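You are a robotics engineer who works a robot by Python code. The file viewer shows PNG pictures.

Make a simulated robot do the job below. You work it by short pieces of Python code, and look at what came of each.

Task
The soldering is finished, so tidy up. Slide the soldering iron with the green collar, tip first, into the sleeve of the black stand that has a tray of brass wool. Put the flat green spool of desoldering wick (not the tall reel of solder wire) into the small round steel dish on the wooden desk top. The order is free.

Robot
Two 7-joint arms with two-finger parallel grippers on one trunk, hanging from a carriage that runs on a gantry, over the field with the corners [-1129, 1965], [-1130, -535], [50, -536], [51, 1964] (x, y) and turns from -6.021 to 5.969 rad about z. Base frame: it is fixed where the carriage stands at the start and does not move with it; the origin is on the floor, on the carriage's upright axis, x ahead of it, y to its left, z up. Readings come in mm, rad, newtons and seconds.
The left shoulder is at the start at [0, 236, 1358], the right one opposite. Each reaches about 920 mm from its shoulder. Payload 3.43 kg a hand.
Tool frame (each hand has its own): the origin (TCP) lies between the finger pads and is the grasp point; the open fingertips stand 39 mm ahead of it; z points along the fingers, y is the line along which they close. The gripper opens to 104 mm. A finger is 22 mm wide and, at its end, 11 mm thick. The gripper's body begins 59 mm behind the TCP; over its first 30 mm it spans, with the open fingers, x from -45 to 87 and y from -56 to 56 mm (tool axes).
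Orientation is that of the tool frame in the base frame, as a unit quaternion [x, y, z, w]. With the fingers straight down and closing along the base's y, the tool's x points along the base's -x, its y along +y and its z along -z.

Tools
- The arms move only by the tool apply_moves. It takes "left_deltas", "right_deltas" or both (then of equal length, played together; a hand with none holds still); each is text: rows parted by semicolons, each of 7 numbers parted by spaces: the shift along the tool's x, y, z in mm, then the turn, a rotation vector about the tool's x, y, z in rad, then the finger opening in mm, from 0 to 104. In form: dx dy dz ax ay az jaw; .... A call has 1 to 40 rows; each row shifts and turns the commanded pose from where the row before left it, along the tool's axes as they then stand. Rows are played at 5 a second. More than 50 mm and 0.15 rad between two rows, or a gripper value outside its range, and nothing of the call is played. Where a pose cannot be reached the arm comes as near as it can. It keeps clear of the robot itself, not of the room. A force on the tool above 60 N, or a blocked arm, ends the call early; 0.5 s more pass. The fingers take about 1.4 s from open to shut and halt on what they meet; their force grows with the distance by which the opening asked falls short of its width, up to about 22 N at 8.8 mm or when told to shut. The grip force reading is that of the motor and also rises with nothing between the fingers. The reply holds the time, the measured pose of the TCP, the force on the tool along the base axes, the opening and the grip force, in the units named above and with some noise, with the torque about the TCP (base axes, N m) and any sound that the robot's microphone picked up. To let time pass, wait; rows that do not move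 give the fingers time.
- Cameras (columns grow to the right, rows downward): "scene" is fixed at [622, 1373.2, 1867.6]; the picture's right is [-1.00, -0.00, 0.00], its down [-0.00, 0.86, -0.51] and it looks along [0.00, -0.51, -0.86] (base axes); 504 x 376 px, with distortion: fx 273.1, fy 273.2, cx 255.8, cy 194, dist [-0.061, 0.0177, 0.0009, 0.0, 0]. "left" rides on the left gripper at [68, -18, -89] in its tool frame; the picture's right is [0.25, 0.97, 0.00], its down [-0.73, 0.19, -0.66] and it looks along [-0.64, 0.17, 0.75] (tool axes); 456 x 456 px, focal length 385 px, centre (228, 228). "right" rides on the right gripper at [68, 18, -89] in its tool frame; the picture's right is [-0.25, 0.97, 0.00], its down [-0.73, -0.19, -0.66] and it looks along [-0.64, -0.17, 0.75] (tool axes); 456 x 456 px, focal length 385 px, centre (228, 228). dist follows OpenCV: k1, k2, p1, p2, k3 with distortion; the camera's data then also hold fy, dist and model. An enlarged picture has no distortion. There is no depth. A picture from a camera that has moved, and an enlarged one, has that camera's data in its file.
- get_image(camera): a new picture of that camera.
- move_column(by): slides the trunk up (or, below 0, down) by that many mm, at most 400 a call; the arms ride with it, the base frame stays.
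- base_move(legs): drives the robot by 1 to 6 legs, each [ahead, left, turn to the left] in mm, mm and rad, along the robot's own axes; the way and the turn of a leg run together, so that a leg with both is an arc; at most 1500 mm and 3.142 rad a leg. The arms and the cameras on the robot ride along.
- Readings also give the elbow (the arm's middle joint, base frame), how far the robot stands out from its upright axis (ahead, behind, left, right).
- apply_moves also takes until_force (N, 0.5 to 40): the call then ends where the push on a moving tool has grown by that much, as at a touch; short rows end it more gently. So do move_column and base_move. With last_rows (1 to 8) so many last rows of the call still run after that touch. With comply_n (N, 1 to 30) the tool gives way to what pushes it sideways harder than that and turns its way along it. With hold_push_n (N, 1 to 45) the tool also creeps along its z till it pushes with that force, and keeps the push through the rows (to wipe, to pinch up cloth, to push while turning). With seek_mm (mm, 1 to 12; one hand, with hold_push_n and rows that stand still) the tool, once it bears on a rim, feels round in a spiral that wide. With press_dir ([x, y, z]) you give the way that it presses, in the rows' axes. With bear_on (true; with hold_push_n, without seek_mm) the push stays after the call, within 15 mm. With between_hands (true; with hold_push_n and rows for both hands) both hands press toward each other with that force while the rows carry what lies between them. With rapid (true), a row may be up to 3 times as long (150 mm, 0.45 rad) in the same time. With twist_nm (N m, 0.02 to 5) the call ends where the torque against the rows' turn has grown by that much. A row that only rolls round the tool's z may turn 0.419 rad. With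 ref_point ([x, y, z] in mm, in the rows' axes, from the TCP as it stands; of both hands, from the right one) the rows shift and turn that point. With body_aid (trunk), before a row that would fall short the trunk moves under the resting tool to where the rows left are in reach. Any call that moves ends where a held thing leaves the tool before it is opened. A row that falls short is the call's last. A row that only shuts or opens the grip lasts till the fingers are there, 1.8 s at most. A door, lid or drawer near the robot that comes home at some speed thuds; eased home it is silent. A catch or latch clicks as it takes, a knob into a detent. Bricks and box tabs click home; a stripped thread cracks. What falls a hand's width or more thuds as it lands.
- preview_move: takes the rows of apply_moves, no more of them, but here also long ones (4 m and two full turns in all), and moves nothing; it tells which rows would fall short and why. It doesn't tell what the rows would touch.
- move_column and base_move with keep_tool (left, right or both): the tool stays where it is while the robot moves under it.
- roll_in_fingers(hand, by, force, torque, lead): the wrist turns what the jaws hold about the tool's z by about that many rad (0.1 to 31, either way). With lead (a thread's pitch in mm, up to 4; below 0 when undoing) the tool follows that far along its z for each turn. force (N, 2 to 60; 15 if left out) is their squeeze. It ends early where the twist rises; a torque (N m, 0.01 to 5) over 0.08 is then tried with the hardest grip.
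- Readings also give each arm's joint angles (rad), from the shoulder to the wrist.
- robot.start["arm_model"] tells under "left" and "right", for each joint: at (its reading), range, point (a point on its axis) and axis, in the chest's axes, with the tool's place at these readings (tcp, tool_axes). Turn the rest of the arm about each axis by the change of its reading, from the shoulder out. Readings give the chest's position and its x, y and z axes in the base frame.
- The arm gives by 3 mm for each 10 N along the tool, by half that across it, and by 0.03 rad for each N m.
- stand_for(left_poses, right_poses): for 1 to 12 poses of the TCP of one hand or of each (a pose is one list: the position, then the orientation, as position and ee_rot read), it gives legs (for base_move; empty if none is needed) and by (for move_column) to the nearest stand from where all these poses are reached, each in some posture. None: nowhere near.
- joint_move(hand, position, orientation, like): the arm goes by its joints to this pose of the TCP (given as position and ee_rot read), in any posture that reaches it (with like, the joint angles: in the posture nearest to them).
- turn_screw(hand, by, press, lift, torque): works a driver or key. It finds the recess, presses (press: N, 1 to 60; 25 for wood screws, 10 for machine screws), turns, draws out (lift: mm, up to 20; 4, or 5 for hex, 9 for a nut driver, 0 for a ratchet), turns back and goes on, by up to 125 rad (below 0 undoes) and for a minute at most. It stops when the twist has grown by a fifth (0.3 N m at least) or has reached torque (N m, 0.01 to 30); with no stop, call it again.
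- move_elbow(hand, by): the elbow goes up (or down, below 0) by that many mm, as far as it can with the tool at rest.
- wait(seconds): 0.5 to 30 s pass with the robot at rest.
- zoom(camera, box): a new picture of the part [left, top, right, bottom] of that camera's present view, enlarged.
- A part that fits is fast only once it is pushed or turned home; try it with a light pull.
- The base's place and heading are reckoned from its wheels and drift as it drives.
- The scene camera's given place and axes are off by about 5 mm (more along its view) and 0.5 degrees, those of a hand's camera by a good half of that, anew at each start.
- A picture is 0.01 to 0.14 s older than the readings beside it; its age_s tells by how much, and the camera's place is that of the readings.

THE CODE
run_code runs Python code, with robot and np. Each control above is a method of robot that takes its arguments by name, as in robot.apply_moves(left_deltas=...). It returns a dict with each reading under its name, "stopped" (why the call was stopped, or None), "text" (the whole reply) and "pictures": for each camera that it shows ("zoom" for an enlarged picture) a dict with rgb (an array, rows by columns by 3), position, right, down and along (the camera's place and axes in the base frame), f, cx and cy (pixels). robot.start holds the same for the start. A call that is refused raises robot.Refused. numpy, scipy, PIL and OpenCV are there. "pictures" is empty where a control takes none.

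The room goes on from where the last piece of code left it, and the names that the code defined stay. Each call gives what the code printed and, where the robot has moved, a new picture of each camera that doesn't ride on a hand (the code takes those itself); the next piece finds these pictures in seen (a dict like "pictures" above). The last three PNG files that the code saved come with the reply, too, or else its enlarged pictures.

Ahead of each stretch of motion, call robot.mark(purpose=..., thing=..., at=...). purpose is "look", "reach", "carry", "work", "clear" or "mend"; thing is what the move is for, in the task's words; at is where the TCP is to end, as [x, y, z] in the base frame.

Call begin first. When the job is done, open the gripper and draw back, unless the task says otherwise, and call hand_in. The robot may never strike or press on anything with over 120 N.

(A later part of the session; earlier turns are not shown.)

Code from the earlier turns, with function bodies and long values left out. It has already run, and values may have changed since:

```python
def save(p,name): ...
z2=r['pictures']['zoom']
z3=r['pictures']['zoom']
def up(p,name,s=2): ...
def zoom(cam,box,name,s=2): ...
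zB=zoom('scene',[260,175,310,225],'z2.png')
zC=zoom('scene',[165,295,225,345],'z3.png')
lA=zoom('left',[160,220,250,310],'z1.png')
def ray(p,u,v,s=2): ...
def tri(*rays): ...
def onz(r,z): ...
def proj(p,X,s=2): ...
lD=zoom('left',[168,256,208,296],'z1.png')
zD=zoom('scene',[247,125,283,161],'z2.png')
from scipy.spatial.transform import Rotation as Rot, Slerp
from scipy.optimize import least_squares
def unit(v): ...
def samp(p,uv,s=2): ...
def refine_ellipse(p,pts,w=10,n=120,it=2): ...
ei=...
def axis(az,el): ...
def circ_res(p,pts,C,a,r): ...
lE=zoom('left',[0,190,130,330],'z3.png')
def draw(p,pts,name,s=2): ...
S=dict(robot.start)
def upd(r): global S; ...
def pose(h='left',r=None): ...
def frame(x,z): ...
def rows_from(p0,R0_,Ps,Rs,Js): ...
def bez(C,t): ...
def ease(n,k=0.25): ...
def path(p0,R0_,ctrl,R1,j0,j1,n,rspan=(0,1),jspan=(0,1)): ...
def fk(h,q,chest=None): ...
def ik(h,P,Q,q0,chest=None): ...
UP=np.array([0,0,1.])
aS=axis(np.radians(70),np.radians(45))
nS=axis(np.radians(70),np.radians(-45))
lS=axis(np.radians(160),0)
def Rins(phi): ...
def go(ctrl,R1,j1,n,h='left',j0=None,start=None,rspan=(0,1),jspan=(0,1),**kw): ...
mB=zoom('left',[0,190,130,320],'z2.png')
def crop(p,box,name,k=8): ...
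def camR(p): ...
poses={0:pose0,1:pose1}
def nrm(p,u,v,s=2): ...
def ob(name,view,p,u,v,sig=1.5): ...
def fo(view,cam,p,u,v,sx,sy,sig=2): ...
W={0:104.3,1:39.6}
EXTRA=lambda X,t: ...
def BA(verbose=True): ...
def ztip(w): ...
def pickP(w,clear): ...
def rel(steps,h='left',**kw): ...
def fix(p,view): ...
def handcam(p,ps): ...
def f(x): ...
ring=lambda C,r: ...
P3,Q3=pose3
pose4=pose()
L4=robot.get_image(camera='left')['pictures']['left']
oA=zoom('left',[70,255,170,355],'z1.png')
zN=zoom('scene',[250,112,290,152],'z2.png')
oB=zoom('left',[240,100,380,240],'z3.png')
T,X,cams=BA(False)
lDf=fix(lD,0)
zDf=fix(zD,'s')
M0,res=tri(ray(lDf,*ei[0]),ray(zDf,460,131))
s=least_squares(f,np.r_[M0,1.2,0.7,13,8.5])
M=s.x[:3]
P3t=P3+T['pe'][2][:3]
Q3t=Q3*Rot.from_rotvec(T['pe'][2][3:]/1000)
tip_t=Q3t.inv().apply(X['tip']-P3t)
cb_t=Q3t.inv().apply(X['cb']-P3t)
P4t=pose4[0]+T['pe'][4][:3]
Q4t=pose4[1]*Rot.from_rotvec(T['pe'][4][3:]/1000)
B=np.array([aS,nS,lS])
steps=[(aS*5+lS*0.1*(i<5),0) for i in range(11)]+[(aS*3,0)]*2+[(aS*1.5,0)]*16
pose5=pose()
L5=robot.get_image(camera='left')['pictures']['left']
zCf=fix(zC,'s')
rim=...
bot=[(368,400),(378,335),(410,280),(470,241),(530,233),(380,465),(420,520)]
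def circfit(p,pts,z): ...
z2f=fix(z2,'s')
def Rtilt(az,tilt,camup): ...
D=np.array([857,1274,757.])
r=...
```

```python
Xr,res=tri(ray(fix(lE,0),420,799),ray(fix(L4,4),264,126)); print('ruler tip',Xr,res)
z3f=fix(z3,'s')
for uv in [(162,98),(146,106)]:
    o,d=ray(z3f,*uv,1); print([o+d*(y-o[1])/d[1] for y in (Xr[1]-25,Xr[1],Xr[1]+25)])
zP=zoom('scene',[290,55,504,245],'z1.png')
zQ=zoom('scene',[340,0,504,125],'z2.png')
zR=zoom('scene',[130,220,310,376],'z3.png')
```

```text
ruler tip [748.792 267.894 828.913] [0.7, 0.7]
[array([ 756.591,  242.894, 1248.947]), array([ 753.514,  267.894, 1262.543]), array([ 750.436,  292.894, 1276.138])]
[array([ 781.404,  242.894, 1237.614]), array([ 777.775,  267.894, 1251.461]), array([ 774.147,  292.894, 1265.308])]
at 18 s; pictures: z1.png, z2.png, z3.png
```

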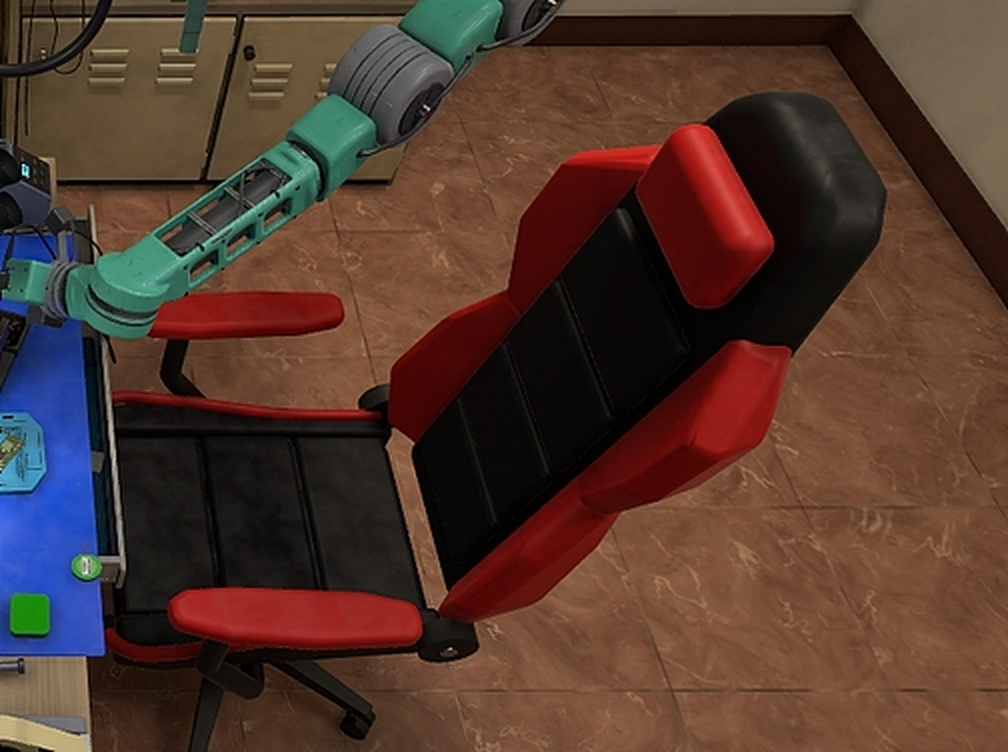

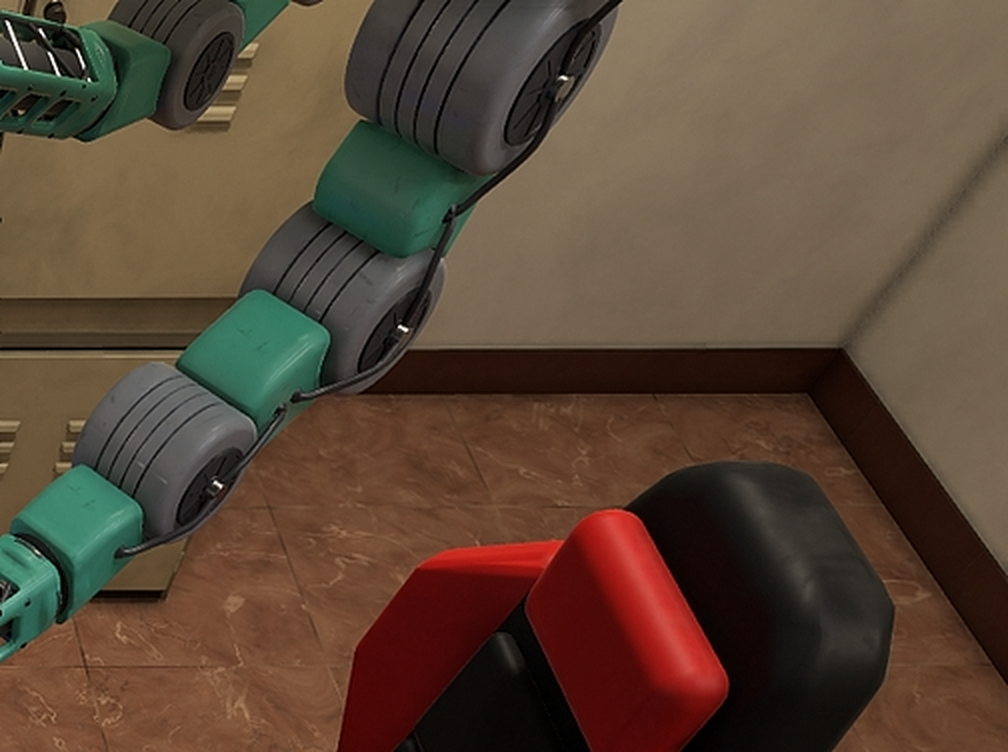

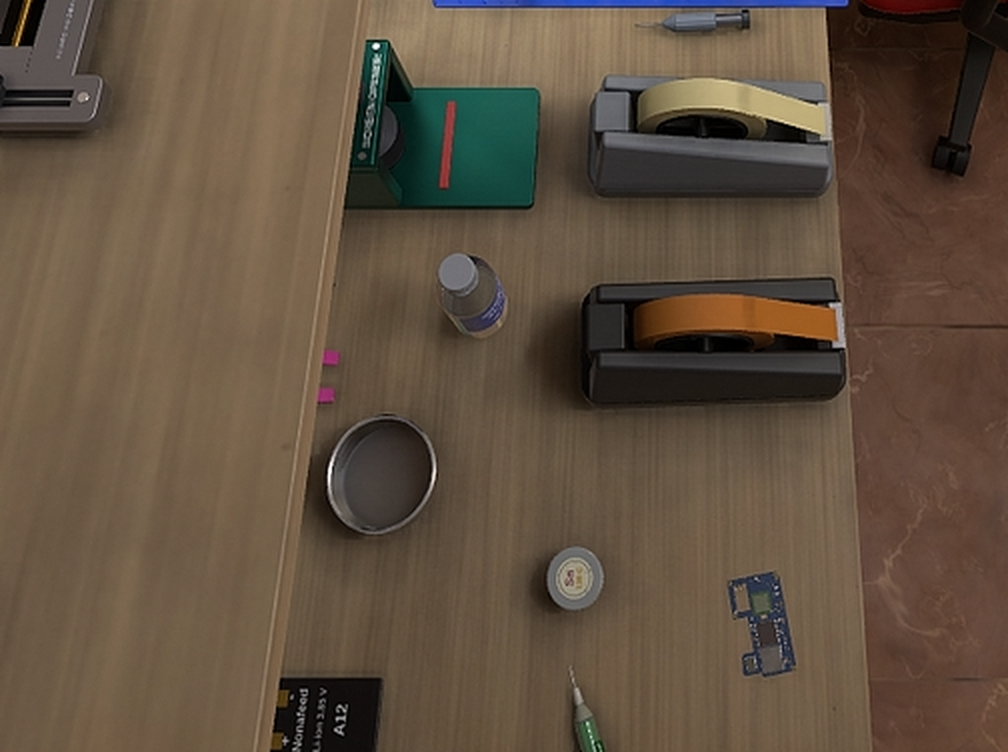

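```python
Rsp=Rtilt(90,8,False)
P5,Q5=pose(); u=-Q5.apply([0,0,1])
Pw=np.array([460,478,935.])
Ps,Rs,Js=path(P5,Q5,[P5+u*80,Pw],Rsp,30,56,12,rspan=(0.2,1),jspan=(0.3,1))
Ps=[P5]+Ps;Rs=[Q5]+Rs;Js=[30]+Js
rows=rows_from(P5,Q5,Ps,Rs,Js)
print(max(np.linalg.norm(list(map(float,x.split()))[3:6]) for x in rows.split(';')))
print(robot.preview_move(left_deltas=rows)['text'])
robot.mark(purpose='clear',thing='soldering iron with the green collar',at=list(map(float,Pw)))
r=upd(robot.apply_moves(left_deltas=rows)); print(r['text'])
zS=zoom('scene',[240,95,310,165],'z1.png')
L6=robot.get_image(camera='left')['pictures']['left']; up(L6,'l.png'); pose6=pose()
```

```text
0.14410730342352535
every row is in reach
t: 21.5
left_position: [460.0, 478.7, 935.2]
left_ee_rot: [-0.705, 0.706, 0.049, 0.049]
left_wrist_force: [0.6, -0.1, -1.3]
left_ft_torque: [0.02, -0.03, 0.03]
left_gripper_width: 55.6
left_grip_force: 0.0
left_joint angles: [0.435, -0.157, 1.126, 0.733, 0.546, -2.016, 1.792]
left_elbow: [116.4, 290.3, 1136.8]
right_position: [326.9, 37.4, 1046.4]
right_ee_rot: [0.0, 1.0, 0.0, 0.0]
right_wrist_force: [-0.1, -1.2, 0.0]
right_ft_torque: [0.0, 0.01, 0.03]
right_gripper_width: 104.1
right_grip_force: 0.1
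right_joint angles: [-0.696, -0.604, 1.562, 0.983, 1.004, -2.525, 1.7]
right_elbow: [46.6, -195.8, 1159.3]
left joints allow a turn about the tool's z of: [4.887, -1.222]
trunk travel left (down, up): [-369.0, 271.0]
robot x, y, heading: [-0.5, 2.3, -0.002]
stands out: [517.0, 160.0, 514.0, 382.0]
chest position: [-0.4, -0.5, 1355.9]
chest axes: [[1.0, 0.0, 0.0], [0.0, 1.0, -0.0001], [0.0, 0.0001, 1.0]]
at 22 s; pictures: scene, z1.png, l.png
```

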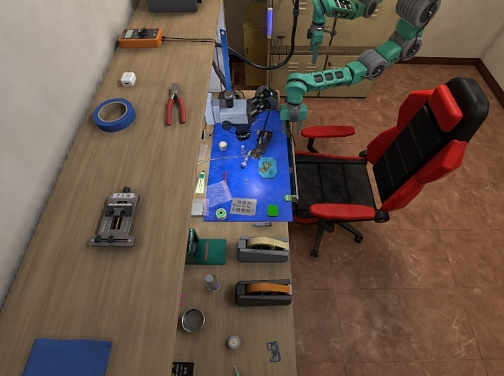

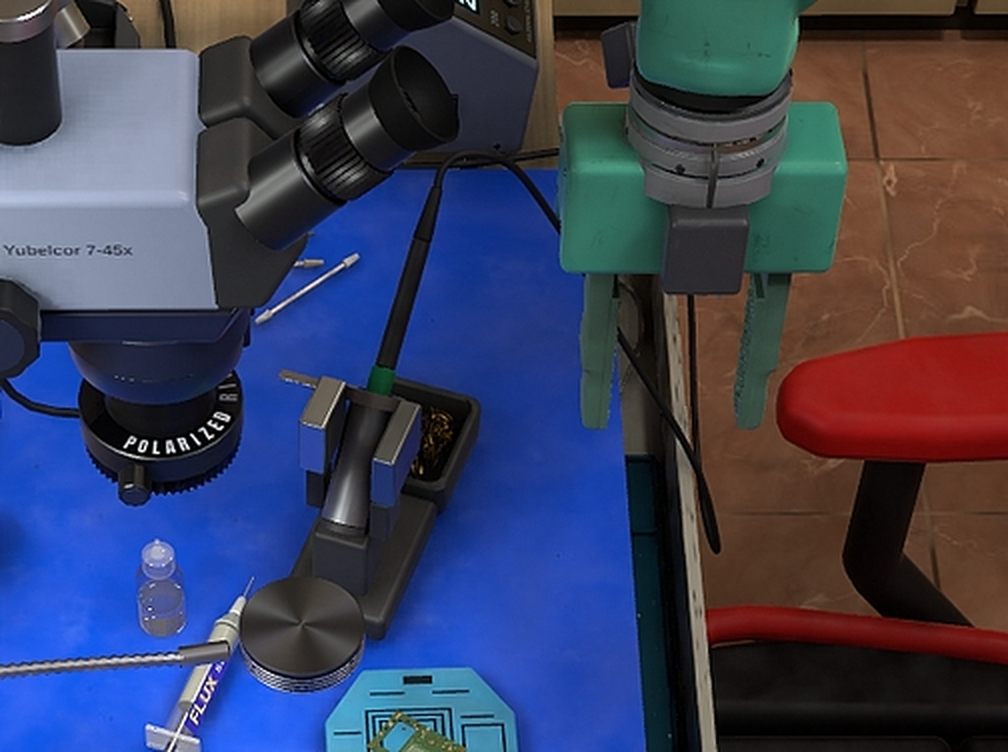

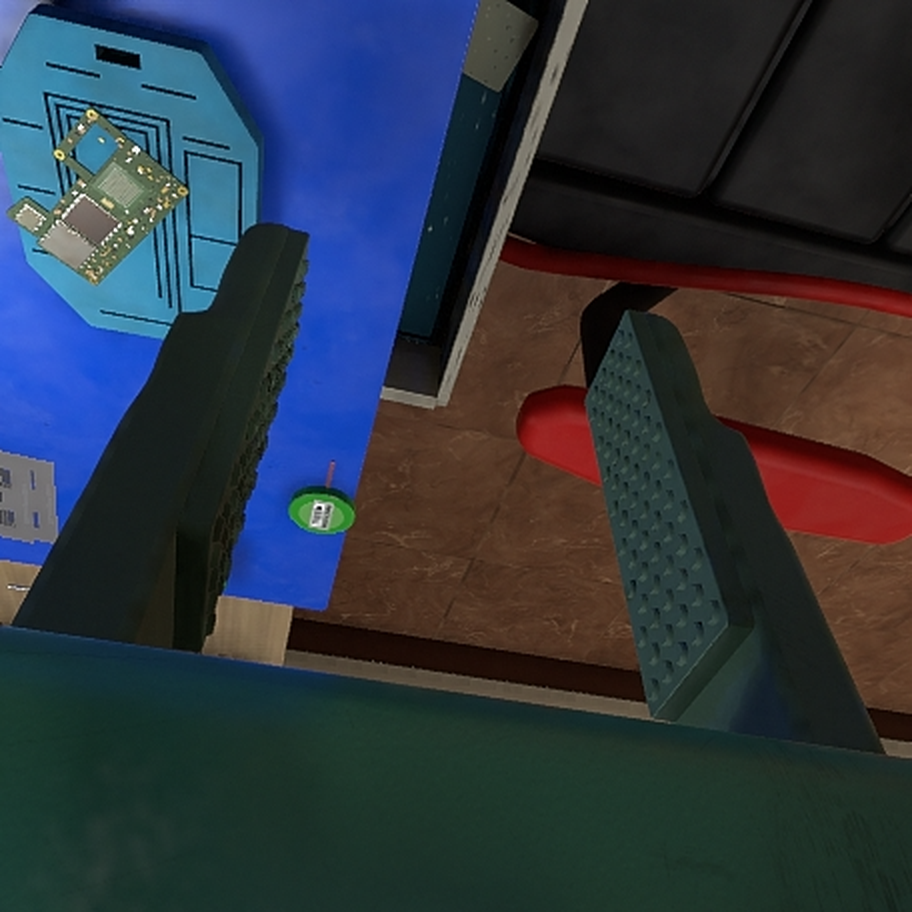

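```python
pA=zoom('left',[125,215,205,295],'z1.png')
SP=np.array([476.1,747.0,757.0])
robot.mark(purpose='reach',thing='flat green spool of desoldering wick',at=list(map(float,SP-Rsp.apply([0,0,27]))))
r=upd(robot.base_move(legs=[[0,264,0]])); print(r['text'])
L7=robot.get_image(camera='left')['pictures']['left']; up(L7,'l.png'); pose7=pose()
zT=zoom('scene',[270,150,330,210],'z2.png')
P,Q=pose7; w=S['left_gripper_width']
draw(fix(zT,'s'),[P+Q.apply([-10.8,sy*(w/2+0.8),ztip(w)]) for sy in (-1,1)],'z2.png')
```

```text
t: 23.7
left_position: [461.5, 744.1, 936.3]
left_ee_rot: [-0.704, 0.707, 0.047, 0.048]
left_wrist_force: [-0.7, -0.4, -0.2]
left_ft_torque: [0.0, -0.01, 0.02]
left_gripper_width: 55.6
left_grip_force: 0.1
left_joint angles: [0.435, -0.155, 1.126, 0.733, 0.548, -2.018, 1.792]
left_elbow: [117.0, 556.9, 1134.5]
right_position: [328.6, 303.6, 1046.9]
right_ee_rot: [0.0, 1.0, 0.0, 0.0]
right_wrist_force: [-0.7, 0.4, 0.2]
right_ft_torque: [-0.04, 0.01, -0.02]
right_gripper_width: 104.1
right_grip_force: 0.1
right_joint angles: [-0.696, -0.604, 1.562, 0.983, 1.004, -2.525, 1.7]
right_elbow: [46.8, 68.3, 1158.6]
trunk travel left (down, up): [-369.0, 271.0]
robot x, y, heading: [1.1, 267.8, 0.005]
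stands out: [517.0, 160.0, 515.0, 381.0]
chest position: [-0.4, 266.3, 1355.6]
chest axes: [[1.0, -0.0012, 0.0], [0.0012, 1.0, 0.0003], [0.0, -0.0003, 1.0]]
at 24 s; pictures: scene, z1.png, l.png, z2.png
```

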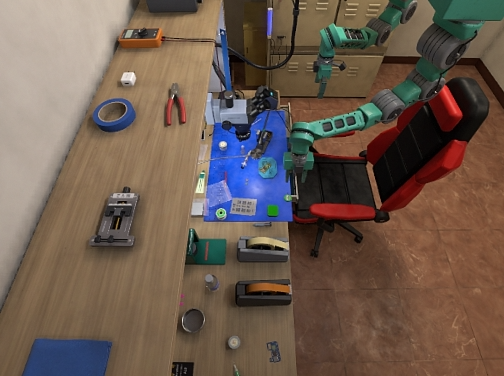

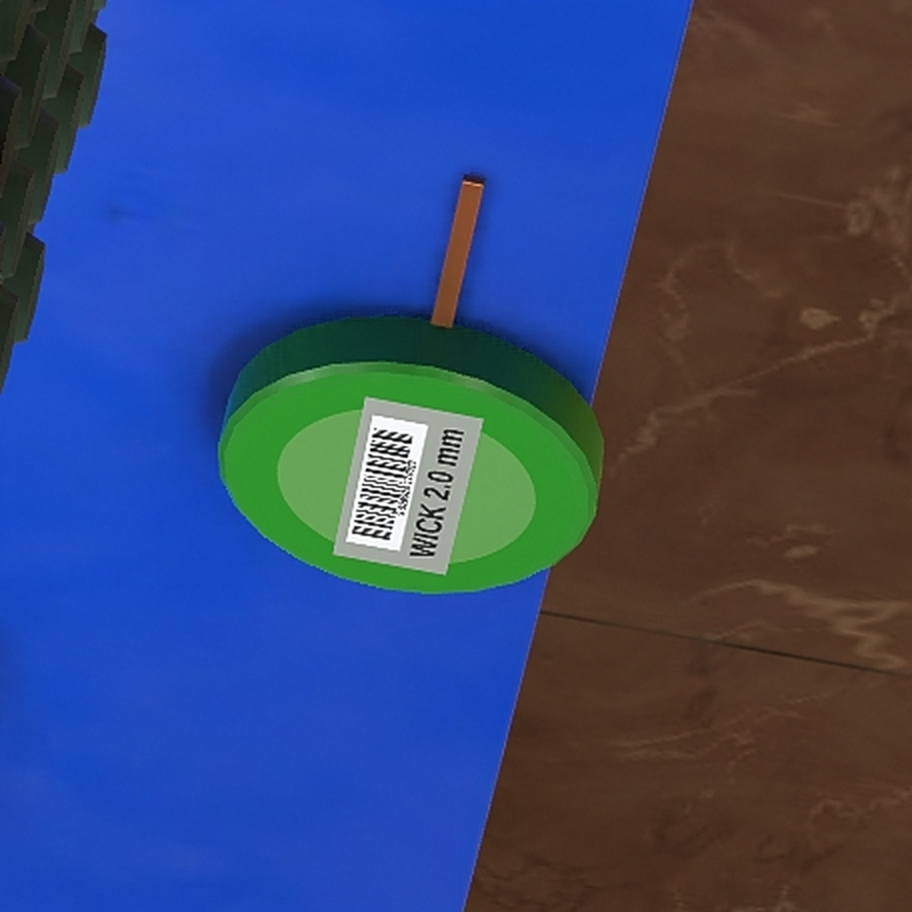

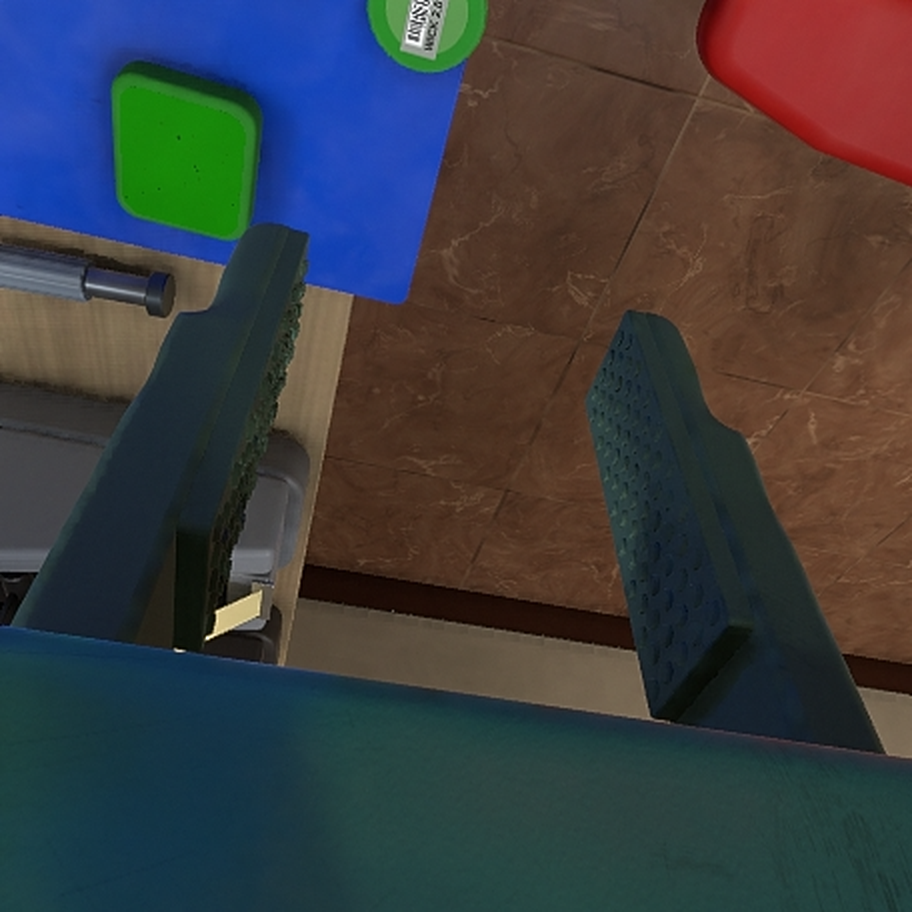

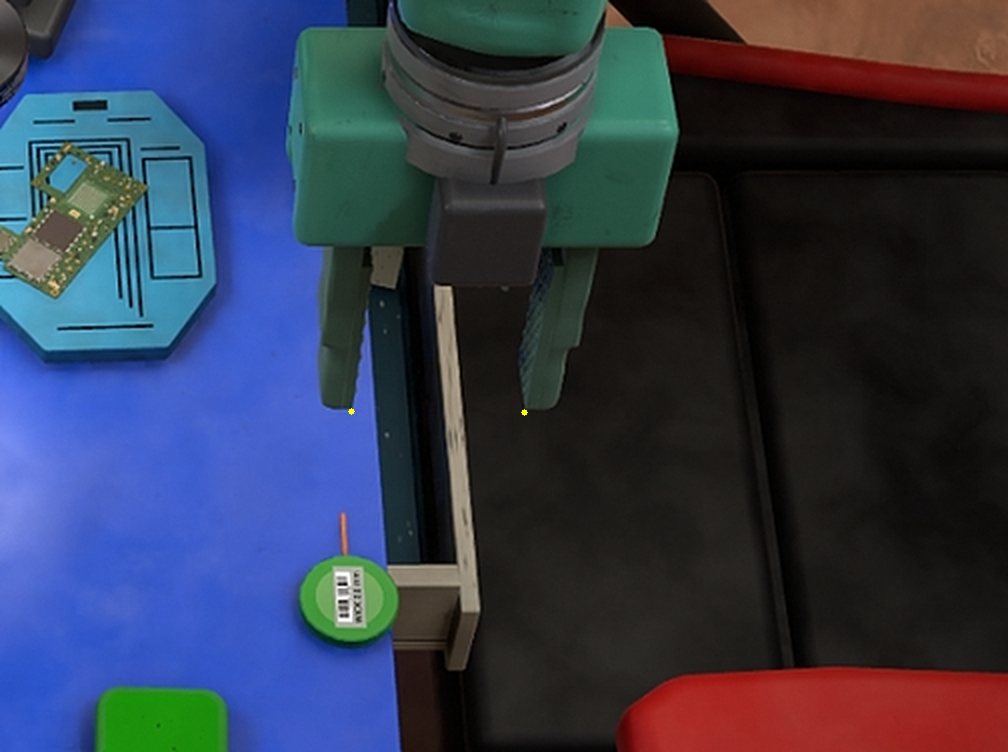

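```python
h7=handcam(L7,pose7); h6=handcam(pA,pose6)
a4=onz(ray(h7,400,50),760.2); a3=onz(ray(h7,435,59),760.2); print(a4,a3,X['s4'],X['s3'])
print(tri(ray(h7,400,50),ray(h6,333,554)),tri(ray(h7,435,59),ray(h6,446,574)))
print([onz(ray(h6,*uv),760.2) for uv in [(367,398),(483,419),(446,574),(333,554)]])
off=((a4-X['s4'])+(a3-X['s3']))/2; off[2]=0; print('off',off)
assert np.linalg.norm(off)<6
SP=np.mean([X[k] for k in ('s1','s2','s3','s4')],0)+off; SP[2]=757.5; print(SP)
ZM=753.2
def spP(w,clear):
    P=SP-Rsp.apply([0,0,25]); c=P+Rsp.apply([11,0,ztip(w)]); return P+[0,0,ZM+clear-c[2]]
Pc=spP(48,8)
r=go([Pc+[0,0,70],Pc],Rsp,48,9,j0=56,jspan=(0,0.3))
pose8=pose(); L8=robot.get_image(camera='left')['pictures']['left']; up(L8,'l.png')
qA=zoom('left',[140,70,340,270],'z1.png')
zU=zoom('scene',[270,175,310,215],'z2.png')
```

```text
[482.989 760.72  760.2  ] [471.598 760.494 760.2  ] [481.706 759.621 760.355] [470.547 759.755 760.11 ]
(array([482.431, 760.22 , 761.486]), [0.5, 0.5]) (array([471.12 , 759.934, 761.666]), [0.5, 0.5])
[array([481.463, 735.664, 760.2  ]), array([470.305, 735.633, 760.2  ]), array([470.551, 762.05 , 760.2  ]), array([481.908, 762.046, 760.2  ])]
off [1.167 0.919 0.   ]
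[477.119 747.459 757.5  ]
stopped None t 26.1 pos [477.1 743.6 789.6] err [-0.019 -0.38  -1.98 ] rot err [0.    0.004 0.004] F [0.9, 0.4, 0.1] T [0.05, 0.01, 0.02] w 47.6 0.0 [0.422, 0.091, 0.745, 0.536, 0.337, -1.573, 1.641]
at 26 s; pictures: scene, l.png, z1.png, z2.png
```

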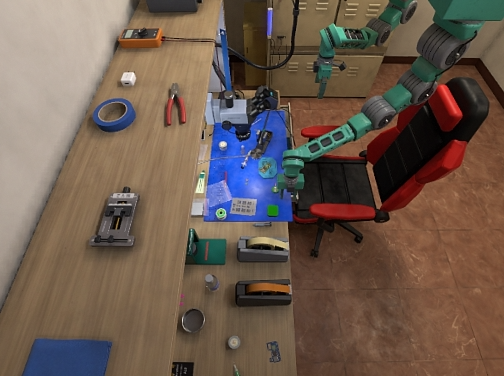

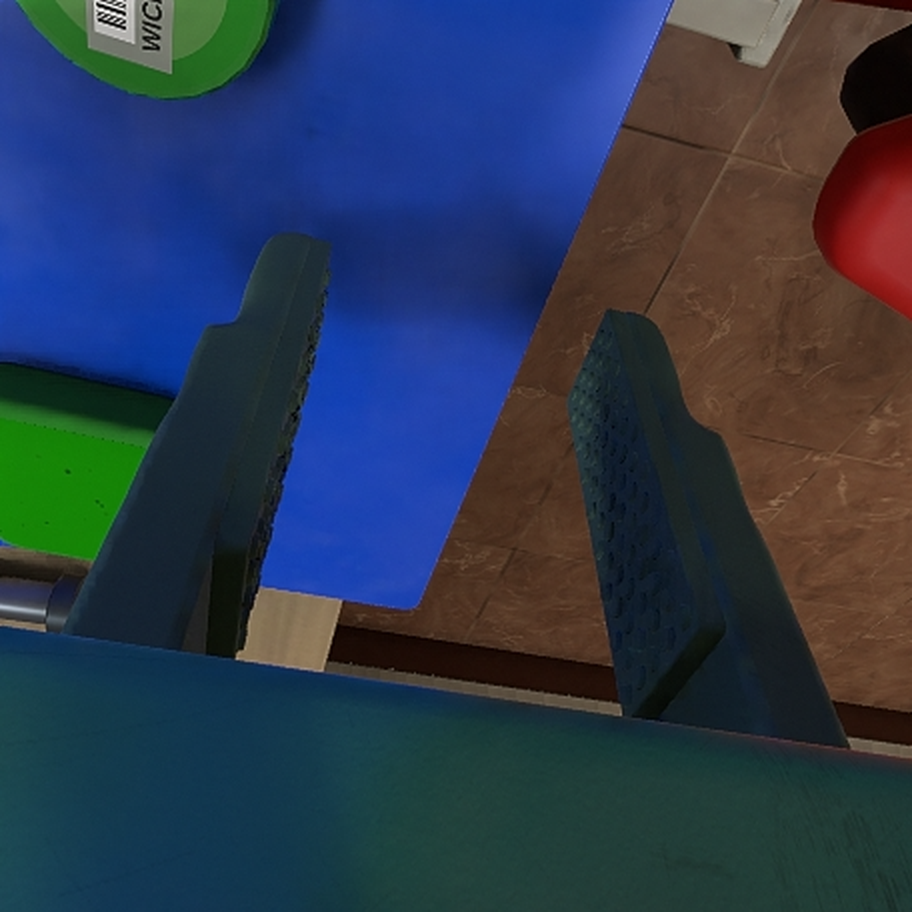

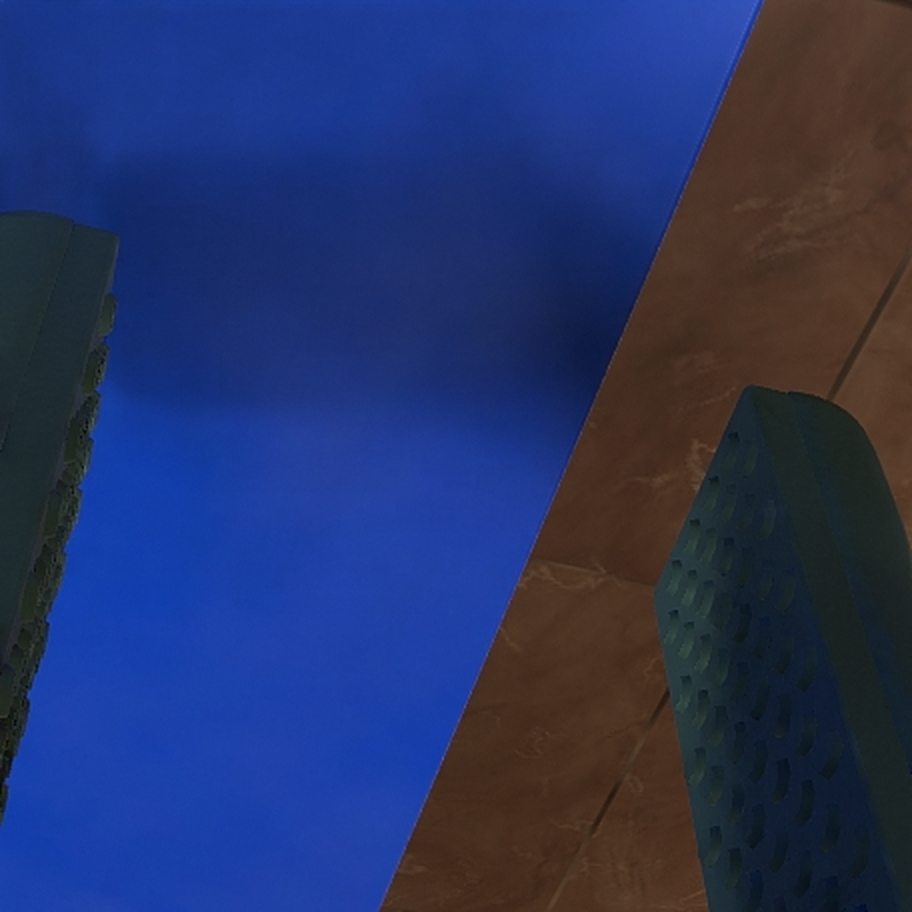

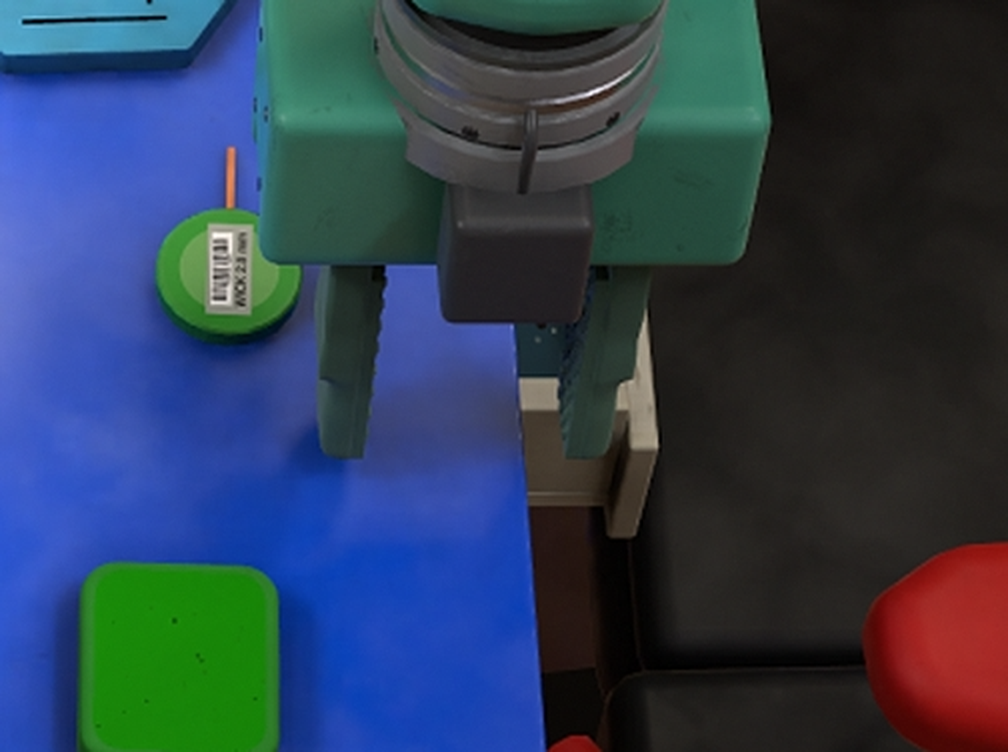

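```python
print(r['text'])
h8=handcam(L8,pose8); zUf=fix(zU,'s')
cs=[onz(ray(zUf,*uv),760.2) for uv in [(208,225),(251,225),(251,314),(206,313)]]; print(cs,np.mean(cs,0))
b4=onz(ray(h8,88,48),760.2); b3=onz(ray(h8,172,74),760.2); print(b4,b3,np.linalg.norm(b4-b3))
print('wick',onz(ray(zUf,231,148),753.4))
print('box dot',tri(ray(h8,68,471),ray(h7,179,137)),tri(ray(h8,68,471),ray(zUf,175,621)),tri(ray(h7,179,137),ray(zUf,175,621)))
zV=zoom('scene',[250,160,310,220],'z1.png')
zW=zoom('scene',[180,90,310,230],'z2.png')
zX=zoom('scene',[165,220,310,376],'z3.png')
```

```text
t: 26.1
left_position: [477.1, 743.6, 789.6]
left_ee_rot: [-0.704, 0.707, 0.048, 0.048]
left_wrist_force: [0.9, 0.4, 0.1]
left_ft_torque: [0.05, 0.01, 0.02]
left_gripper_width: 47.6
left_grip_force: 0.0
left_joint angles: [0.422, 0.091, 0.745, 0.536, 0.337, -1.573, 1.641]
left_elbow: [144.9, 564.3, 1112.0]
right_position: [328.5, 303.7, 1046.8]
right_ee_rot: [0.001, 1.0, 0.0, 0.0]
right_wrist_force: [-0.3, -0.1, -1.9]
right_ft_torque: [-0.01, 0.03, 0.0]
right_gripper_width: 104.1
right_grip_force: 0.0
right_joint angles: [-0.696, -0.604, 1.562, 0.983, 1.004, -2.525, 1.7]
right_elbow: [47.9, 70.9, 1159.8]
left joints allow a turn about the tool's z of: [4.538, -1.396]
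trunk travel left (down, up): [-369.0, 271.0]
robot x, y, heading: [1.1, 268.3, 0.005]
stands out: [532.0, 160.0, 514.0, 381.0]
chest position: [-0.5, 266.5, 1355.6]
chest axes: [[1.0, -0.0013, -0.0001], [0.0013, 1.0, -0.0001], [0.0001, 0.0001, 1.0]]
[array([536.832, 688.066, 760.2  ]), array([525.983, 688.097, 760.2  ]), array([526.969, 714.238, 760.2  ]), array([538.198, 713.917, 760.2  ])] [531.995 701.079 760.2  ]
[538.819 714.425 760.2  ] [527.44  714.997 760.2  ] 11.393210634940957
wick [529.664 660.677 753.4  ]
box dot (array([550.752, 806.083, 765.309]), [0.2, 0.2]) (array([549.298, 803.835, 767.014]), [0.3, 0.3]) (array([549.594, 804.433, 768.331]), [0.6, 0.6])
at 26 s; pictures: z1.png, z2.png, z3.png
```

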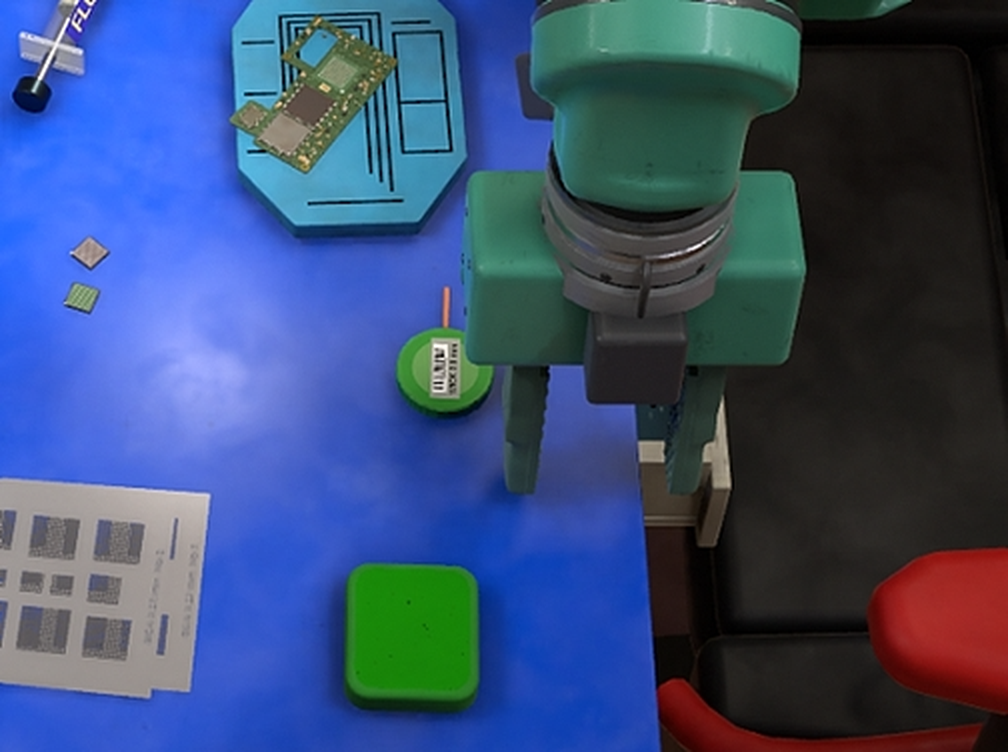

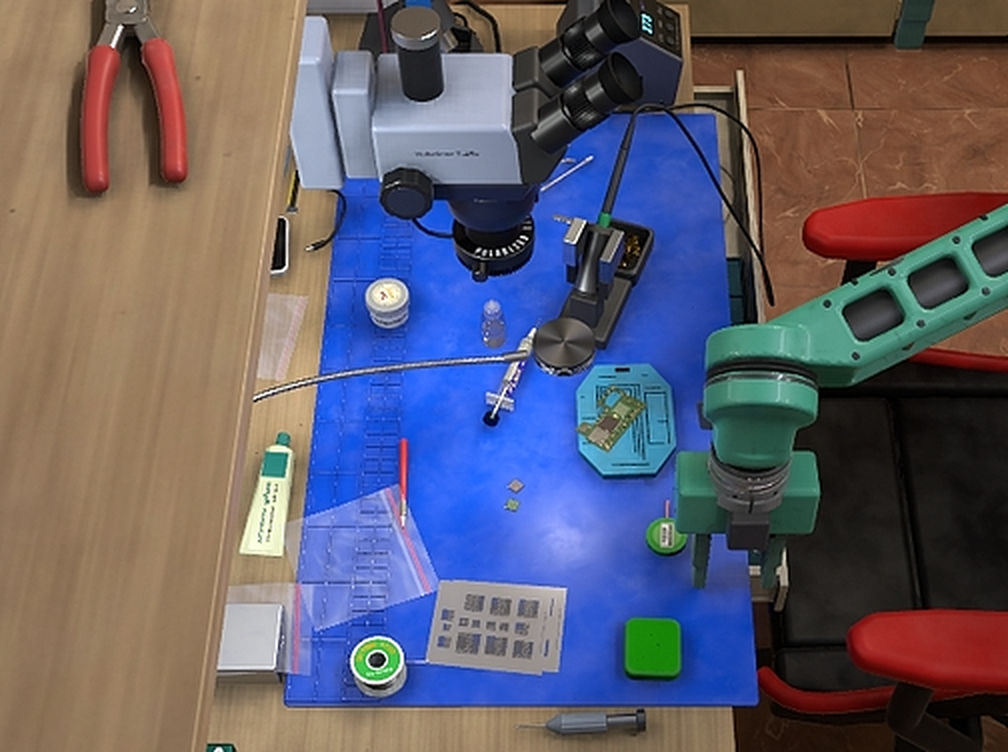

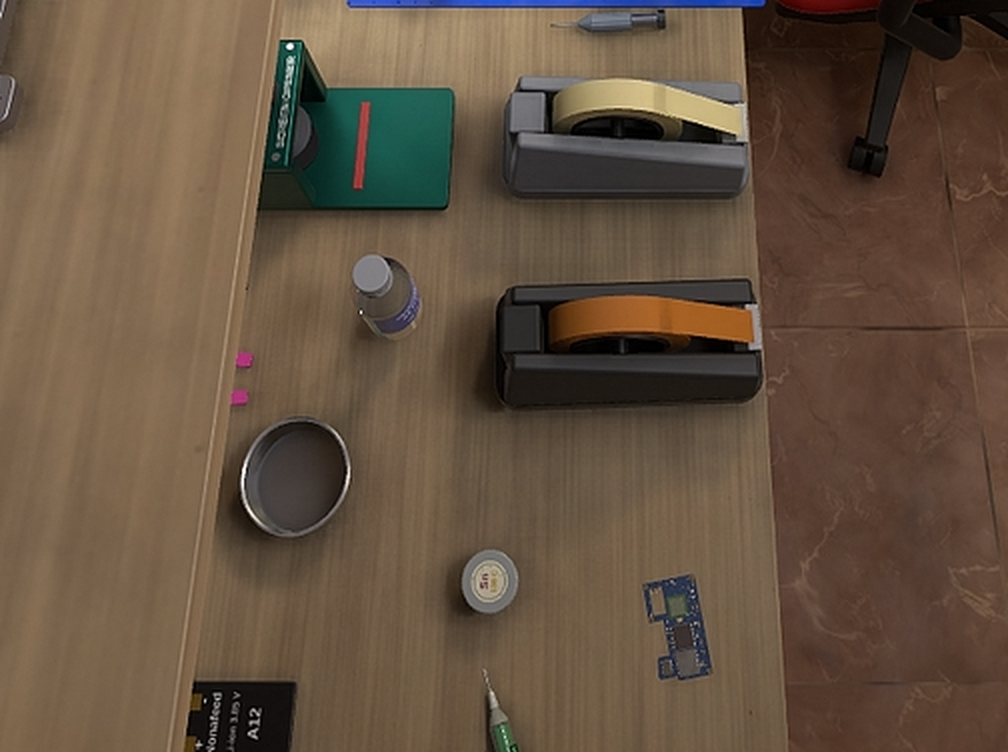

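```python
off=((b4-cs[3])+(b3-cs[2]))/2
SP=np.mean(cs,0)+off; SP[2]=757.5; print(SP)
robot.mark(purpose='mend',thing='flat green spool of desoldering wick',at=list(map(float,spP(37,1.2))))
Pc=spP(48,7); P8,Q8=pose()
r=go([P8+[0,0,32],Pc+[0,0,32],Pc],Rsp,48,7)
pose9=pose(); L9=robot.get_image(camera='left')['pictures']['left']; up(L9,'l.png')
qB=zoom('left',[140,70,340,270],'z1.png')
zY=zoom('scene',[255,170,295,210],'z2.png')
```

```text
[532.541 701.713 757.5  ]
stopped None t 28.1 pos [532.5 698.6 791.7] err [-0.041  0.366  1.12 ] rot err [-0.003 -0.005 -0.005] F [-0.3, -0.1, -0.1] T [0.01, 0.03, 0.01] w 47.6 0.1 [0.304, 0.323, 0.602, 0.394, 0.3, -1.524, 1.758]
at 28 s; pictures: scene, l.png, z1.png, z2.png
```

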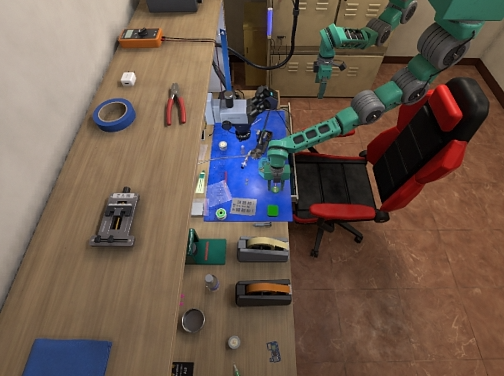

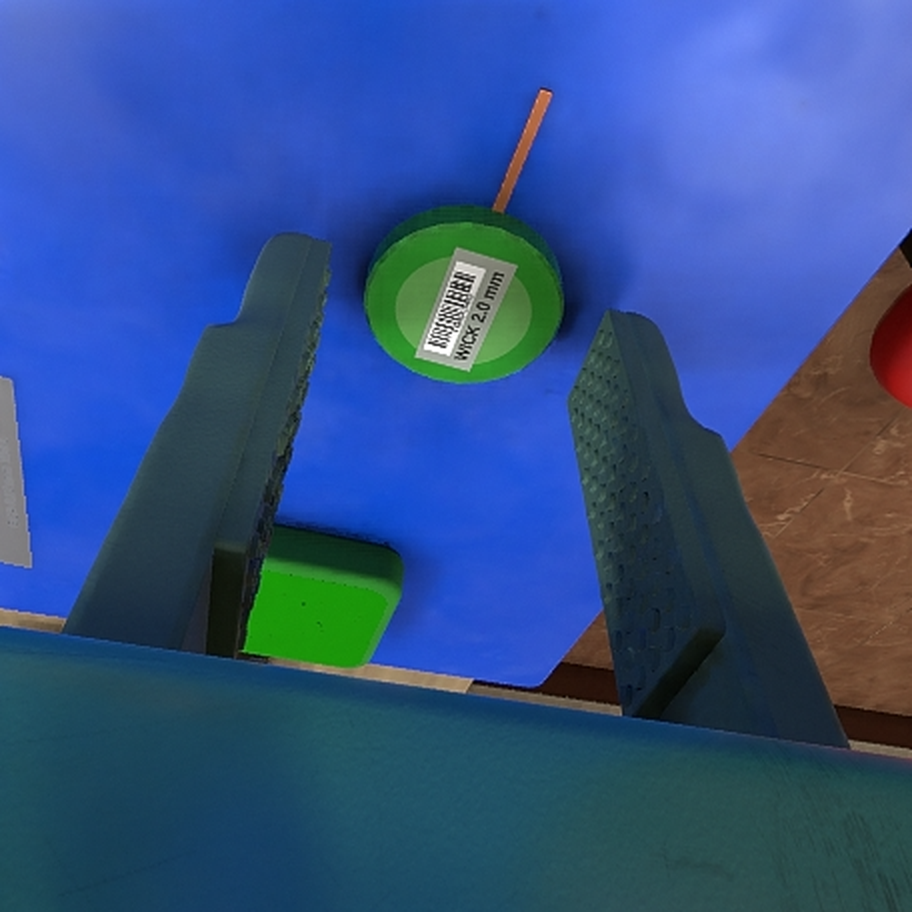

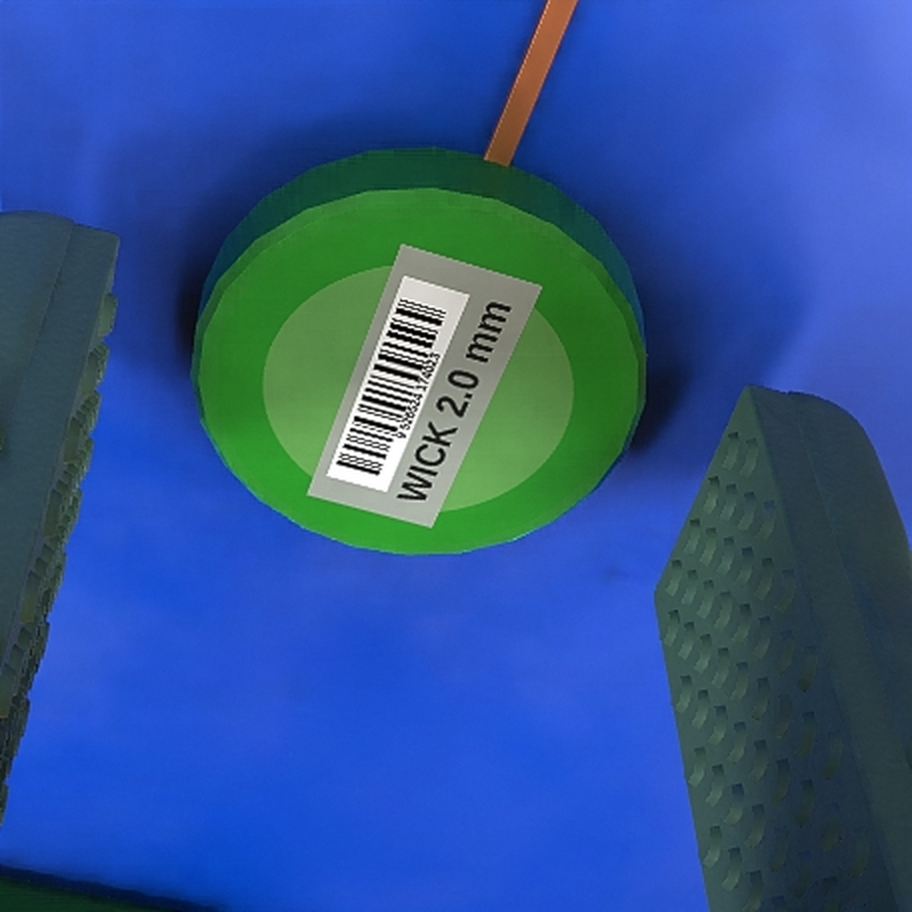

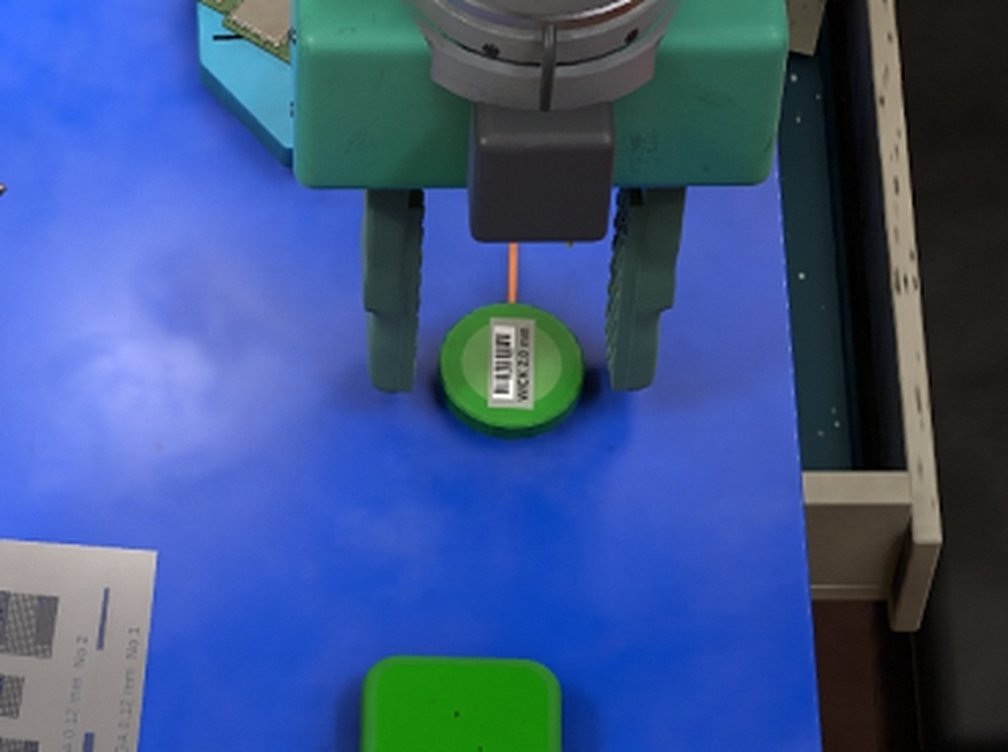

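```python
h9=handcam(qB,pose9); lab=[(402,245),(542,286),(433,527),(307,494)]
ref=np.array([X[k] for k in ('s1','s2','s3','s4')]); dg=lambda c:(np.linalg.norm(c[0]-c[2])+np.linalg.norm(c[1]-c[3]))/2
print(dg(ref),dg(np.array([onz(ray(h6,*uv),761.0) for uv in [(367,398),(483,419),(446,574),(333,554)]])))
for z in (758,759,760,761,762):
    c=np.array([onz(ray(h9,*uv),z) for uv in lab]); print(z,dg(c),c.mean(0))
print(tri(ray(h9,307,494),ray(h8,88,48)),tri(ray(h9,433,527),ray(h8,172,74)))
P9,Q9=pose9; print('corner',P9+Q9.apply([11,0,ztip(47.6)]),'centre',P9+Q9.apply([0,0,ztip(37)-2]))
for z in (752,753,754): print(circfit(h9,[(215,255),(260,200),(340,160),(420,148),(540,178),(600,232),(635,295)],z))
```

```text
28.547677731081265 28.612370249771423
758 29.088881286567176 [531.427 703.377 758.   ]
759 28.836649543839613 [531.603 702.606 759.   ]
760 28.5844178011121 [531.779 701.835 760.   ]
761 28.33218605838464 [531.955 701.065 761.   ]
762 28.079954315657105 [532.131 700.294 762.   ]
(array([538.383, 713.878, 761.059]), [0.1, 0.1]) (array([527.106, 714.458, 761.042]), [0.1, 0.1])
corner [532.466 691.897 761.359] centre [532.419 702.216 766.836]
(array([531.762, 703.013,  18.616]), np.float64(0.09117184390158811))
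(array([531.927, 702.283,  18.463]), np.float64(0.09042038226930889))
(array([532.091, 701.553,  18.31 ]), np.float64(0.08966892063703466))
at 28 s; pictures: none, as the robot has not moved
```

```python
robot.mark(purpose='reach',thing='flat green spool of desoldering wick',at=[532.0,698.2,783.3])
r=rel([((-0.4,-0.4,-3),42),((0,0,-2.6),42),((0,0,-1.8),42),((0,0,-0.8),42),((0,0,0),0),((0,0,0),0),((0,0,0),0)])
pose10=pose(); L10=robot.get_image(camera='left')['pictures']['left']; up(L10,'l.png')
zZ=zoom('scene',[255,170,295,210],'z2.png')
```

```text
stopped None t 30.4 pos [530.5, 698.0, 783.4] F [-0.4, 0.1, 0.1] T [0.03, 0.01, 0.03] w 37.3 22.2 []
at 30 s; pictures: scene, l.png, z2.png
```

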